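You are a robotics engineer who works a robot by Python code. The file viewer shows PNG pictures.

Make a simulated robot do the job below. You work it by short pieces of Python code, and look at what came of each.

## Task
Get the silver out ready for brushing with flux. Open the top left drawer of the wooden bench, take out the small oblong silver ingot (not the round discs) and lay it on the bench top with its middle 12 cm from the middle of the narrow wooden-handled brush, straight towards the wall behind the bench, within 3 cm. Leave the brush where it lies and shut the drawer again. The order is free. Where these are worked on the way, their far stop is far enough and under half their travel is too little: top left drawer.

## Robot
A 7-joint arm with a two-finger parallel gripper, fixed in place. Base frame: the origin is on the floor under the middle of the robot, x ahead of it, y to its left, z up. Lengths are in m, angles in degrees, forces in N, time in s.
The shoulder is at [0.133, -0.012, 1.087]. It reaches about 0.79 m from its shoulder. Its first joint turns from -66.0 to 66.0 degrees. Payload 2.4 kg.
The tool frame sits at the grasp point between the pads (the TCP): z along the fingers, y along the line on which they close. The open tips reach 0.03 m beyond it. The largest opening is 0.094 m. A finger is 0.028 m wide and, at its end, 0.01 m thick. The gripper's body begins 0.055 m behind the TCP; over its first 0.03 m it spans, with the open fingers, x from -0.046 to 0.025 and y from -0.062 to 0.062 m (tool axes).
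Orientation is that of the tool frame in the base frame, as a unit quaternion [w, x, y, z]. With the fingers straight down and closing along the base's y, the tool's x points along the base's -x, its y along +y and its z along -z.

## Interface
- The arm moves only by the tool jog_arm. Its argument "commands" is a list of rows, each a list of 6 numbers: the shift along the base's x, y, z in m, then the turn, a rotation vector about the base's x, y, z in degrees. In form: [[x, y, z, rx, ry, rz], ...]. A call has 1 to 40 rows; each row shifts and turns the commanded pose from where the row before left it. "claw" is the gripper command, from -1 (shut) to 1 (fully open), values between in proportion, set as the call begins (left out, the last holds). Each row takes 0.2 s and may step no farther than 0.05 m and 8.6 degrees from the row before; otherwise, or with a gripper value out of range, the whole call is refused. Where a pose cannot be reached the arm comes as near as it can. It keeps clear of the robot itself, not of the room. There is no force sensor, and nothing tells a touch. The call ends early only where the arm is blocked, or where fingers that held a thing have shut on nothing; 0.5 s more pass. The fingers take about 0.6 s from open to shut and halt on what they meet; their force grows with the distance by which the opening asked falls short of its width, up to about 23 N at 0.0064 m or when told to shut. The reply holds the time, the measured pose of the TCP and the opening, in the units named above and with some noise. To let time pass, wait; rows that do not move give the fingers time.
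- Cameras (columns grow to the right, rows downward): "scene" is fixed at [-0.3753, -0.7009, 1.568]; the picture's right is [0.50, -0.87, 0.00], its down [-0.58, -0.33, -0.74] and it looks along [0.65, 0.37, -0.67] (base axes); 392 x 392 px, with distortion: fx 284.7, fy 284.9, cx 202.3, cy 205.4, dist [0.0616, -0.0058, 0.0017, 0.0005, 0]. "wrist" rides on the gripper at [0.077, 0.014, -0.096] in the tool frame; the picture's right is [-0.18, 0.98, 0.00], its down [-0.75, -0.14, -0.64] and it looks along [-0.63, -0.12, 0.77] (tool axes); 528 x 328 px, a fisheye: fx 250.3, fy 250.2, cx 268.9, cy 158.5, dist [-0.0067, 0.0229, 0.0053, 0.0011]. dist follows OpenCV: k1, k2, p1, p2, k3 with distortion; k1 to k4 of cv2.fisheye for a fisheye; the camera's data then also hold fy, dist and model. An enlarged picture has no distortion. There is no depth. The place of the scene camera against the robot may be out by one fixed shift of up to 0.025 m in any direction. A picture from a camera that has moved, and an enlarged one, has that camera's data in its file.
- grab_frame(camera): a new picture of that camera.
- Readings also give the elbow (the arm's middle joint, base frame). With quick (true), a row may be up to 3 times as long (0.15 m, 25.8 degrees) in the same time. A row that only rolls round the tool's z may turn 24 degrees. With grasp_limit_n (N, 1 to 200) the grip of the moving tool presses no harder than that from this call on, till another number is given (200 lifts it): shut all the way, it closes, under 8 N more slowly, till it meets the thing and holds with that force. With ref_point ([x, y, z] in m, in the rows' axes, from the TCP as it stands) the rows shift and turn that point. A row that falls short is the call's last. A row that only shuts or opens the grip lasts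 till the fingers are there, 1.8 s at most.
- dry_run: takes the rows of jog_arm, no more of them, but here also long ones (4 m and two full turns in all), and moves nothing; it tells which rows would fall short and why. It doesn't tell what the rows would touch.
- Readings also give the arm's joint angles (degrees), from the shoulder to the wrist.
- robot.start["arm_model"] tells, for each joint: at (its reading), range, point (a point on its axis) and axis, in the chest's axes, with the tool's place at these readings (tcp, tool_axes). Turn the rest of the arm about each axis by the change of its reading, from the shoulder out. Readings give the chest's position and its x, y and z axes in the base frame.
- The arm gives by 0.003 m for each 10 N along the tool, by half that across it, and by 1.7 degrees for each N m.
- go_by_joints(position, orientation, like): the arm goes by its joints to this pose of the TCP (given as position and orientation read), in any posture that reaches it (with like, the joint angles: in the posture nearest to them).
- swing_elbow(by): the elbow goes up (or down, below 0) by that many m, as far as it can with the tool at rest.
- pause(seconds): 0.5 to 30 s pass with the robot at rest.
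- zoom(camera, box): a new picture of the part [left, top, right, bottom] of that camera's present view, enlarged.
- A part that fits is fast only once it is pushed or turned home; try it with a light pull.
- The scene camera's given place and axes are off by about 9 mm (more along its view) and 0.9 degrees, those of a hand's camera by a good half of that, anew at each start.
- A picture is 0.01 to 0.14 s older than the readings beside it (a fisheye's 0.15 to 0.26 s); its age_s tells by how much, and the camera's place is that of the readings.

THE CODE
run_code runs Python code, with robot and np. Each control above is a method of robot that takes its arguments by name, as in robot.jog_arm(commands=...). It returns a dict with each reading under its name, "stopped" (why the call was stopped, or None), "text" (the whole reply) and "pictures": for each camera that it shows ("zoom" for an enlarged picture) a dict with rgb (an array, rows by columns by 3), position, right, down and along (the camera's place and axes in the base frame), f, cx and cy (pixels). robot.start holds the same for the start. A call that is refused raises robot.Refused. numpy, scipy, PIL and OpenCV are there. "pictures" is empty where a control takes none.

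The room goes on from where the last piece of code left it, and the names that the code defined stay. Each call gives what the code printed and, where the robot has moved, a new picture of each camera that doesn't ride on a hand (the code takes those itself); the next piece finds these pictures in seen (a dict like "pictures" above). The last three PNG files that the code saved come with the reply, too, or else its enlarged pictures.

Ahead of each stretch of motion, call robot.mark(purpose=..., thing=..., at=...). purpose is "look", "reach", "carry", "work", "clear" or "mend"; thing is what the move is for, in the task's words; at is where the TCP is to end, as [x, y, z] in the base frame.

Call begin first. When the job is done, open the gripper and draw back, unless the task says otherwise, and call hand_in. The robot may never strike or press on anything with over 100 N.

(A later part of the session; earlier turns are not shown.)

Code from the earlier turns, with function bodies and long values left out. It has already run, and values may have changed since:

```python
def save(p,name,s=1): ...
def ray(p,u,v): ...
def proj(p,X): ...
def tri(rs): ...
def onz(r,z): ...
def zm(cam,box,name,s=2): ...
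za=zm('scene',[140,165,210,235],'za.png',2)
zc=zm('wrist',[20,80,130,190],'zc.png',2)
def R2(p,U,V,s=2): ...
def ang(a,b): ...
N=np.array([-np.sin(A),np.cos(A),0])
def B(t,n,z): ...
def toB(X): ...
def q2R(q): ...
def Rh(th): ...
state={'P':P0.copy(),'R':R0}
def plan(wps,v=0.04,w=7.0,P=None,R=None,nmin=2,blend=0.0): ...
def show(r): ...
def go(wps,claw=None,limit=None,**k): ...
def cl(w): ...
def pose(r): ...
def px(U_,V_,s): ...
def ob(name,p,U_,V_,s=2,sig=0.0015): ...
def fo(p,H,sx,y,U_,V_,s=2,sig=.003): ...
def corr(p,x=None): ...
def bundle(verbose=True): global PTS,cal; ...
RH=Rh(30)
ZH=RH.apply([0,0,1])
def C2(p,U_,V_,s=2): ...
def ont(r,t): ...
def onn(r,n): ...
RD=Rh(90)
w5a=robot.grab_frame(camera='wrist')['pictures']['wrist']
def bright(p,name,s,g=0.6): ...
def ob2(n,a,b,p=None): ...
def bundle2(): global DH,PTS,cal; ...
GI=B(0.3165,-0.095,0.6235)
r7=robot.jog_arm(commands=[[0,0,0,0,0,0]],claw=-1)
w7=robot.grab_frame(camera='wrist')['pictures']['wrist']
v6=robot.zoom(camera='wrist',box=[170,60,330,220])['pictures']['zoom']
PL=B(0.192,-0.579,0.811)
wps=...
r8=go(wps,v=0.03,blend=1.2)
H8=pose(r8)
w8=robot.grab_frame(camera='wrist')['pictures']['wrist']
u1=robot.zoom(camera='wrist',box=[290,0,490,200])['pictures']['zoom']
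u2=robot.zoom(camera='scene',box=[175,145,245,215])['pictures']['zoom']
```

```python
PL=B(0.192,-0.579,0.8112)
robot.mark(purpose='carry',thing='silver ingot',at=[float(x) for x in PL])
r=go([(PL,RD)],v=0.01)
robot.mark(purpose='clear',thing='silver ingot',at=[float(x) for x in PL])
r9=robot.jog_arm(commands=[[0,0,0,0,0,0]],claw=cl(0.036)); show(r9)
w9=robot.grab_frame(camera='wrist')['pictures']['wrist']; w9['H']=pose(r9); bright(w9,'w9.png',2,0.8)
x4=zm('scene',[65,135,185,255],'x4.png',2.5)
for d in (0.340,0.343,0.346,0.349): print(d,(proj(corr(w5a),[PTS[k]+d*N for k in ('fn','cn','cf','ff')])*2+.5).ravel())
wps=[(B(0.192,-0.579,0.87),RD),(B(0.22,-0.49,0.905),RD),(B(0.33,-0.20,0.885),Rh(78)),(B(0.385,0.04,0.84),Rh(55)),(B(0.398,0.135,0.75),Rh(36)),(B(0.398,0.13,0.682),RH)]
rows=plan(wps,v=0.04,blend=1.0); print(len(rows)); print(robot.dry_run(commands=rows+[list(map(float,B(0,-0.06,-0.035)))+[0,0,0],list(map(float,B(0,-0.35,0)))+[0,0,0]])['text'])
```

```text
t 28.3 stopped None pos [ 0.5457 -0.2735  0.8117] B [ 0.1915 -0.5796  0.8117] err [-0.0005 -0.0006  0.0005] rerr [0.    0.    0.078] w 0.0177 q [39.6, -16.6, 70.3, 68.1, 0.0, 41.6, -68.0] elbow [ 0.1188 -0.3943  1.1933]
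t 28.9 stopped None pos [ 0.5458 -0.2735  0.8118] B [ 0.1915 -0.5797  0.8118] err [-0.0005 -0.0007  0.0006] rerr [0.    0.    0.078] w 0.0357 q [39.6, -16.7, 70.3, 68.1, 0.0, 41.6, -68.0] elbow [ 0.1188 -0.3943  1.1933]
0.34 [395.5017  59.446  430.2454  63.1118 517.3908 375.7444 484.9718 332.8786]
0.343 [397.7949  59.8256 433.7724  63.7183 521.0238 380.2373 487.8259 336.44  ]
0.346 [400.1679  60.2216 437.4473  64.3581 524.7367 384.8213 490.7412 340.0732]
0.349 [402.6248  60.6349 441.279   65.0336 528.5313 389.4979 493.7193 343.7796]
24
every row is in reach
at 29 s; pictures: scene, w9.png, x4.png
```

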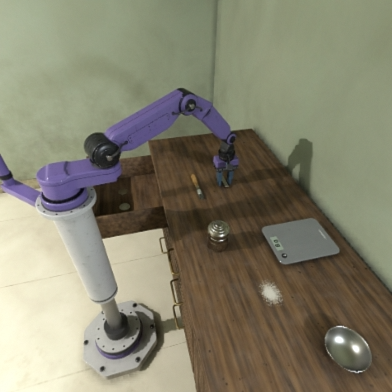

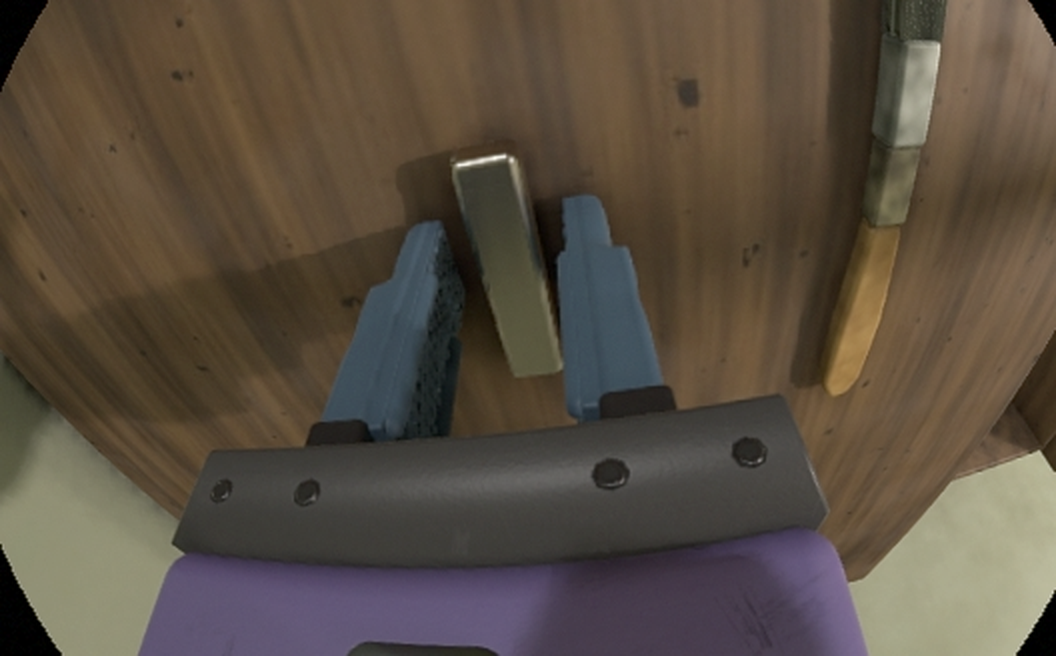

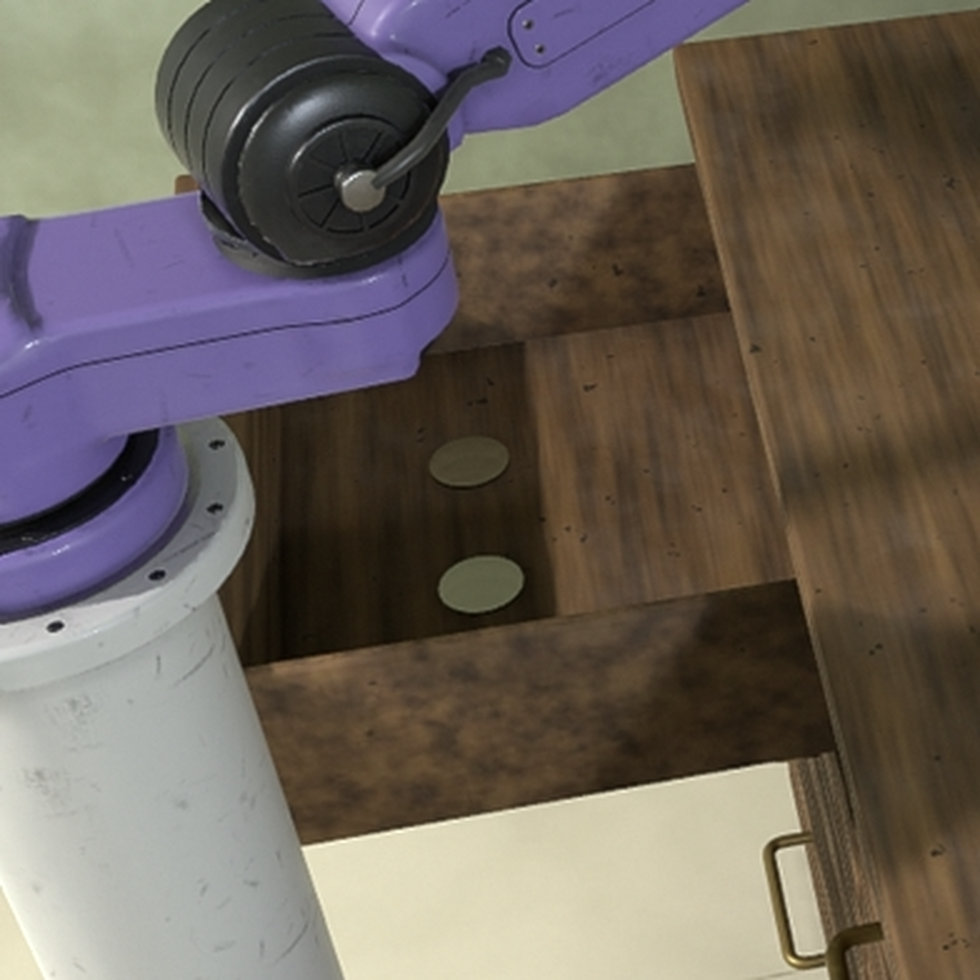

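```python
up=B(0.192,-0.579,0.875)
robot.mark(purpose='clear',thing='silver ingot',at=[float(x) for x in up])
r=go([(up,RD)],v=0.03)
w10=robot.grab_frame(camera='wrist')['pictures']['wrist']; w10['H']=pose(r); bright(w10,'w10.png',2,0.8)
G2=B(0.398,0.070,0.648)
robot.mark(purpose='reach',thing='top left drawer',at=[float(x) for x in G2])
wps=[(B(0.22,-0.49,0.90),RD),(B(0.33,-0.20,0.885),Rh(78)),(B(0.385,0.04,0.84),Rh(55)),(B(0.398,0.135,0.75),Rh(36)),(G2-0.06*ZH,RH)]
r10=go(wps,v=0.04,blend=1.0,claw=cl(0.032))
w11=robot.grab_frame(camera='wrist')['pictures']['wrist']; w11['H']=pose(r10); bright(w11,'w11.png',2,0.8)
for d in (0.340,0.343,0.346): print(d,(proj(corr(w11),[PTS[k]+d*N for k in ('fn','cn','cf','ff')])*2+.5).ravel())
```

```text
t 30.2 stopped None pos [ 0.5459 -0.2745  0.8773] B [ 0.1909 -0.5804  0.8773] err [-0.0011 -0.0014  0.0023] rerr [ 0.0439 -0.1058 -0.0718] w 0.0357 q [39.9, -16.9, 60.7, 72.5, -0.1, 46.9, -68.0] elbow [ 0.1115 -0.3823  1.2372]
t 35.3 stopped None pos [0.1962 0.3693 0.6794] B [0.4001 0.1217 0.6794] err [ 0.0021 -0.0003  0.0014] rerr [-0.0846 -0.0861 -0.267 ] w 0.0318 q [-37.5, -56.9, 106.8, 48.1, -34.7, 80.1, 73.7] elbow [0.3066 0.1877 1.0125]
0.34 [452.4726  33.2658 489.9127  32.5508 548.2045 303.7143 516.2734 274.1393]
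0.343 [455.1698  33.256  493.6467  32.6185 551.6626 306.8835 519.0687 276.6874]
0.346 [457.9412  33.251  497.4972  32.6983 555.1876 310.1155 521.9163 279.2841]
at 35 s; pictures: scene, w10.png, w11.png
```

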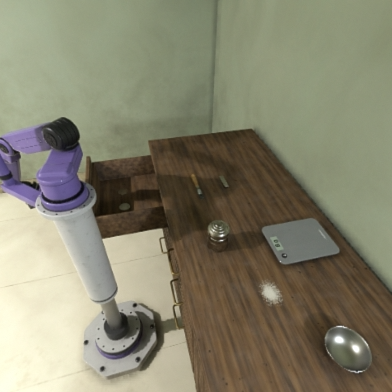

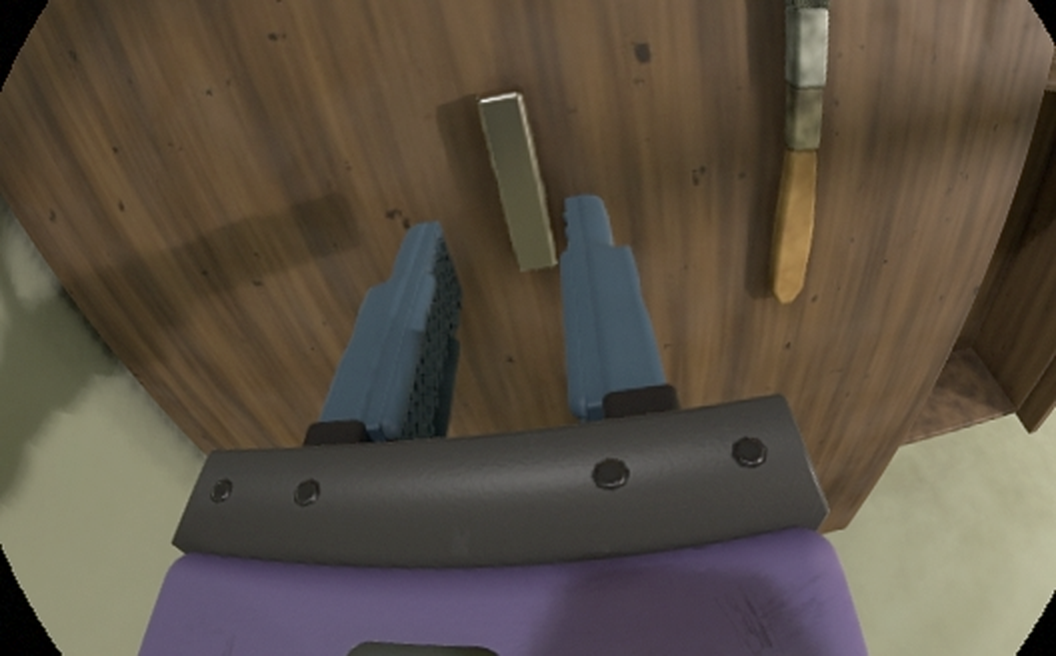

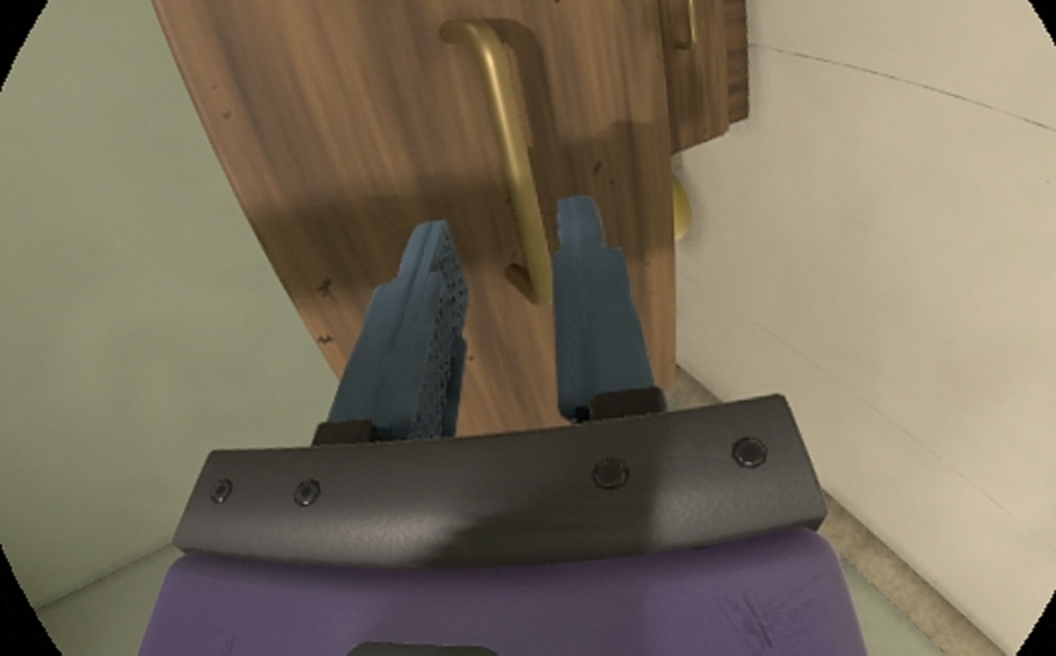

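```python
G2=B(0.398,0.068,0.648)
robot.mark(purpose='reach',thing='top left drawer',at=[float(x) for x in G2])
r=go([(G2,RH)],v=0.022)
END=B(0.398,-0.278,0.648)
robot.mark(purpose='work',thing='top left drawer',at=[float(x) for x in END])
r=robot.jog_arm(commands=[[0,0,0,0,0,0]],claw=-1); show(r)
assert 0.005<r['gripper_width']<0.018
st=np.array([0.008,0.016]+[0.0225]*13+[0.014,0.009,0.005,0.003]); st*=0.346/st.sum()
r11=robot.jog_arm(commands=[[float(x) for x in -s*N]+[0,0,0] for s in st]); state['P']=END; show(r11)
w12=robot.grab_frame(camera='wrist')['pictures']['wrist']; w12['H']=pose(r11); save(w12,'w12.png',2)
x5=zm('scene',[125,160,185,220],'x5.png',2.5)
```

```text
t 36.4 stopped None pos [0.233  0.3295 0.6491] B [0.3979 0.0675 0.6491] err [-0.0001 -0.0005  0.0011] rerr [ 0.0696  0.2094 -0.1307] w 0.0318 q [-32.9, -57.2, 110.5, 50.2, -39.3, 74.3, 76.0] elbow [0.3194 0.1576 0.9916]
t 37.5 stopped None pos [0.232  0.3292 0.6474] B [0.3969 0.068  0.6474] err [-0.0011  0.     -0.0006] rerr [ 0.0696  0.2094 -0.1307] w 0.0096 q [-33.0, -57.1, 110.6, 50.1, -39.3, 74.2, 75.8] elbow [0.3194 0.1576 0.9916]
t 41.4 stopped None pos [0.4731 0.0883 0.6472] B [ 0.3965 -0.2728  0.6472] err [-0.0015  0.0052 -0.0008] rerr [0.1173 0.3532 0.0745] w 0.0096 q [10.7, -57.4, 106.0, 69.2, -85.7, 59.8, 84.3] elbow [ 0.3511 -0.1067  1.0124]
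at 41 s; pictures: scene, w12.png, x5.png
```

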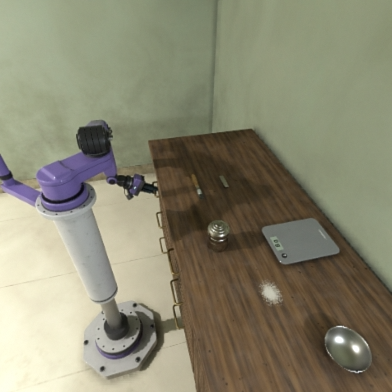

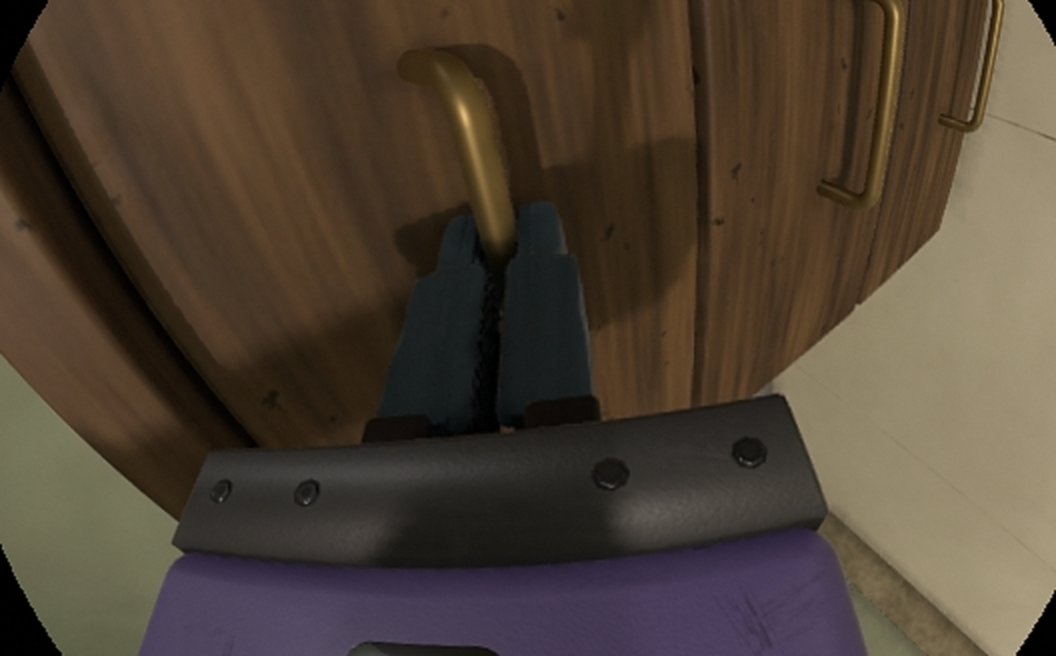

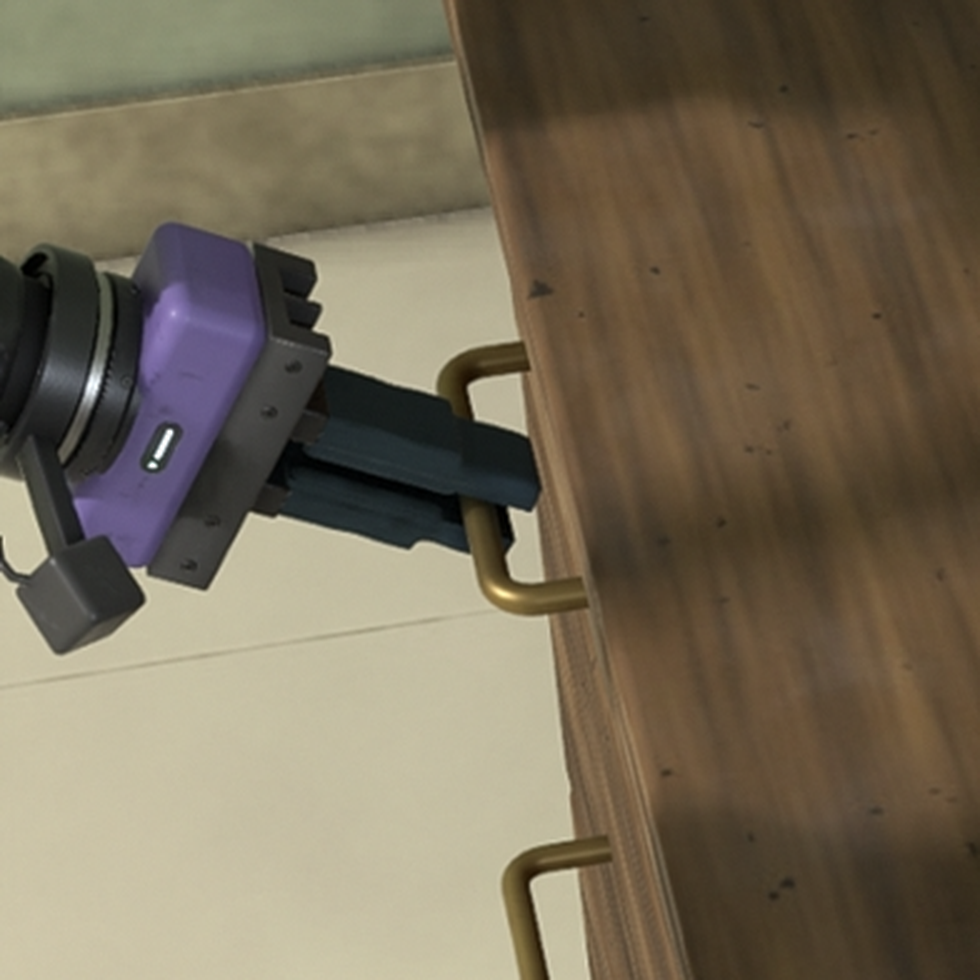

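```python
FIN=B(0.398,-0.14,0.76)
robot.mark(purpose='clear',thing='top left drawer',at=[float(x) for x in FIN])
r=robot.jog_arm(commands=[[0,0,0,0,0,0]],claw=cl(0.028)); show(r)
assert r['gripper_width']>0.022
r=go([(END-0.05*ZH+0.003*N,RH)],v=0.025)
r12=go([(FIN,RH)],v=0.035,claw=1)
w13=robot.grab_frame(camera='wrist')['pictures']['wrist']; save(w13,'w13.png',2)
f1=zm('scene',[145,145,245,245],'f1.png',2.5)
zb2=robot.zoom(camera='scene',box=[140,165,210,235])['pictures']['zoom']
save({'rgb':np.hstack([za['rgb'],zb2['rgb']])},'cmp.png',1.5)
a=onz(C2(w10,499,96),0.791); b=onz(C2(w10,538,268),0.791); m=(a+b)/2
bm=(onz(C2(u1,690,5),0.79)+PTS['bend'])/2
print('ingot',toB(m),'brush',toB(bm),'diff',toB(m-bm)); print((proj(corr(f1),[a,b,PTS['bend']])+.5)*2.5)
```

```text
t 42.3 stopped None pos [0.4791 0.0844 0.6488] B [ 0.398  -0.2798  0.6488] err [-0.     -0.0018  0.0008] rerr [0.0929 0.0042 0.0132] w 0.0277 q [11.1, -56.9, 106.2, 68.7, -86.4, 60.2, 84.1] elbow [ 0.3488 -0.11    1.0112]
t 43.6 stopped None pos [0.4467 0.1174 0.6733] B [ 0.3985 -0.2335  0.6733] err [ 0.0005 -0.0018  0.0003] rerr [0.0929 0.0042 0.0132] w 0.0277 q [8.2, -61.5, 100.7, 76.3, -80.1, 60.5, 86.6] elbow [ 0.3559 -0.0672  1.0399]
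t 45.0 stopped None pos [0.3771 0.1832 0.7603] B [ 0.396  -0.1378  0.7603] err [-0.002   0.0022  0.0003] rerr [-0.0137 -0.1475  0.0822] w 0.094 q [1.8, -70.2, 83.3, 93.9, -65.2, 61.3, 87.2] elbow [0.3619 0.0195 1.1264]
ingot [ 0.1972 -0.5801  0.791 ] brush [ 0.198  -0.4612  0.7871] diff [-0.0008 -0.1189  0.0039]
[[797.2903 403.8726]
 [743.2547 299.0226]
 [466.5895 291.1267]]
at 45 s; pictures: scene, w13.png, f1.png, cmp.png
```

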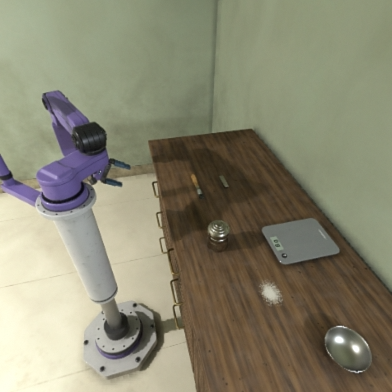

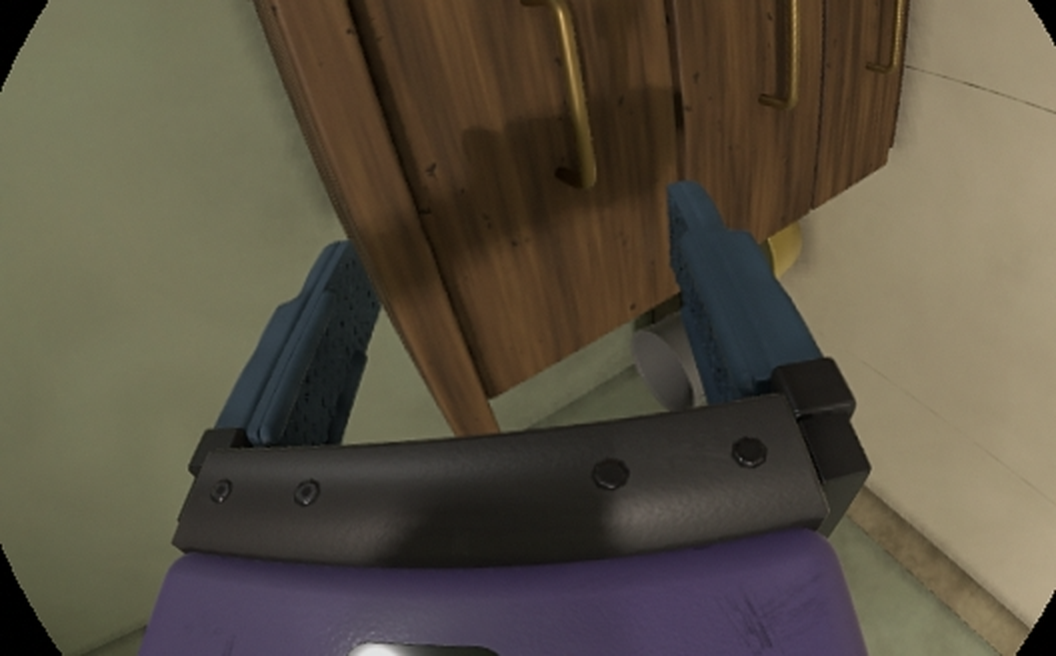

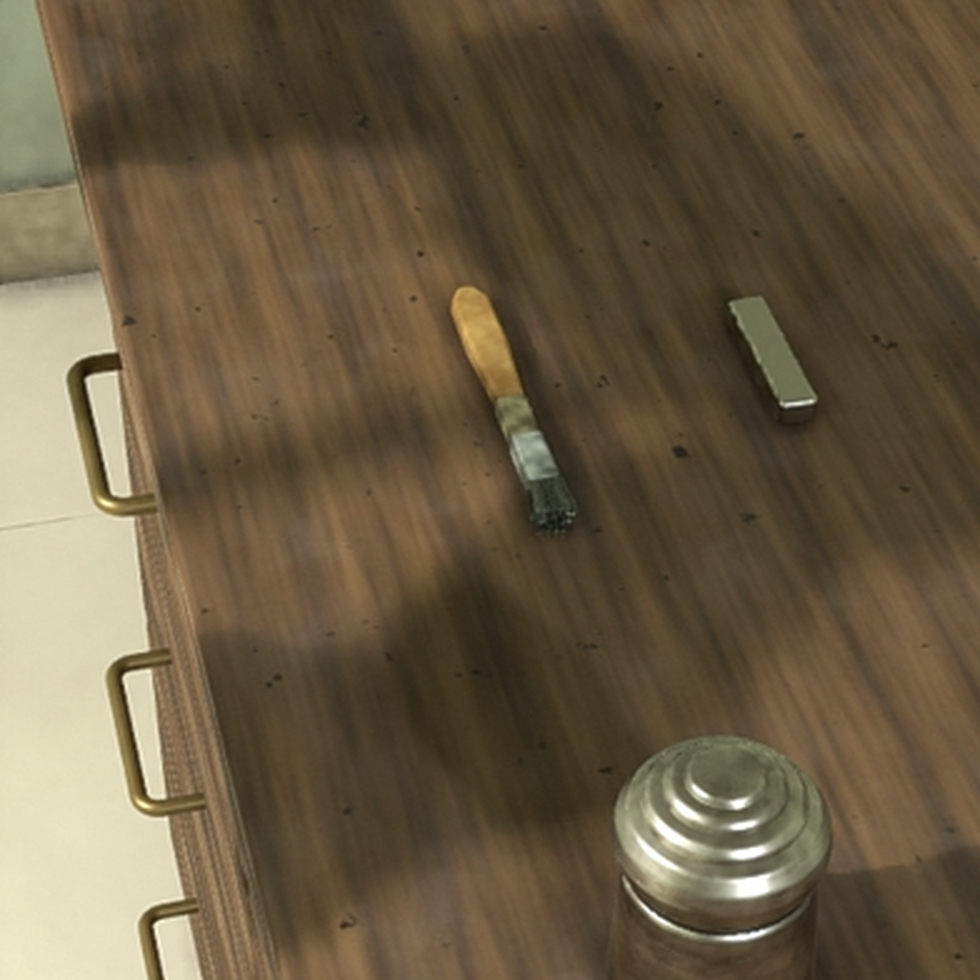

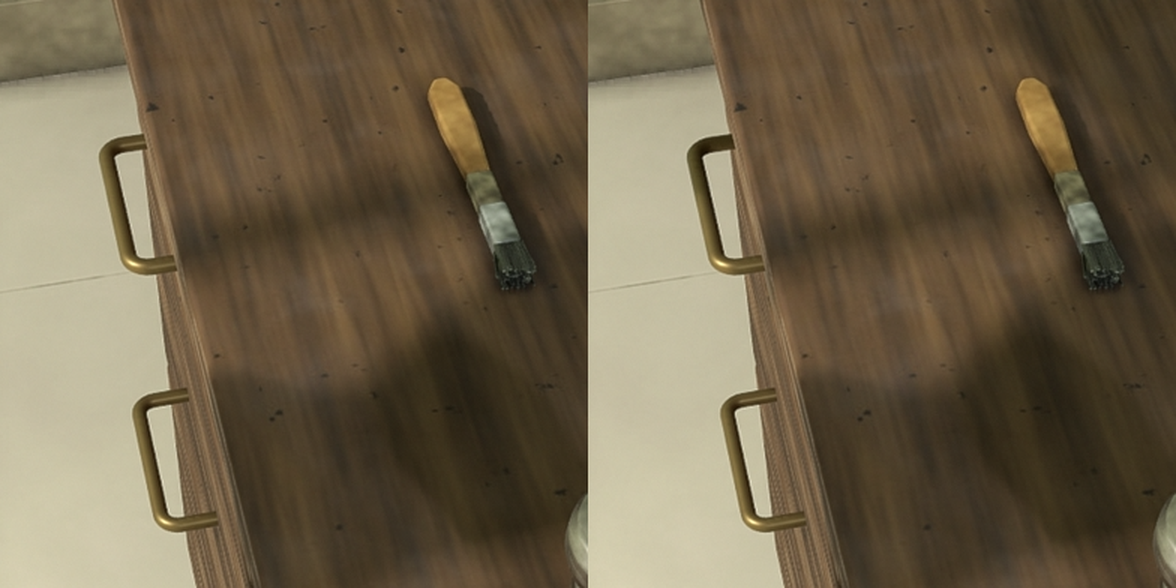

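Request:
hand_in()

```text
Handed in.
```

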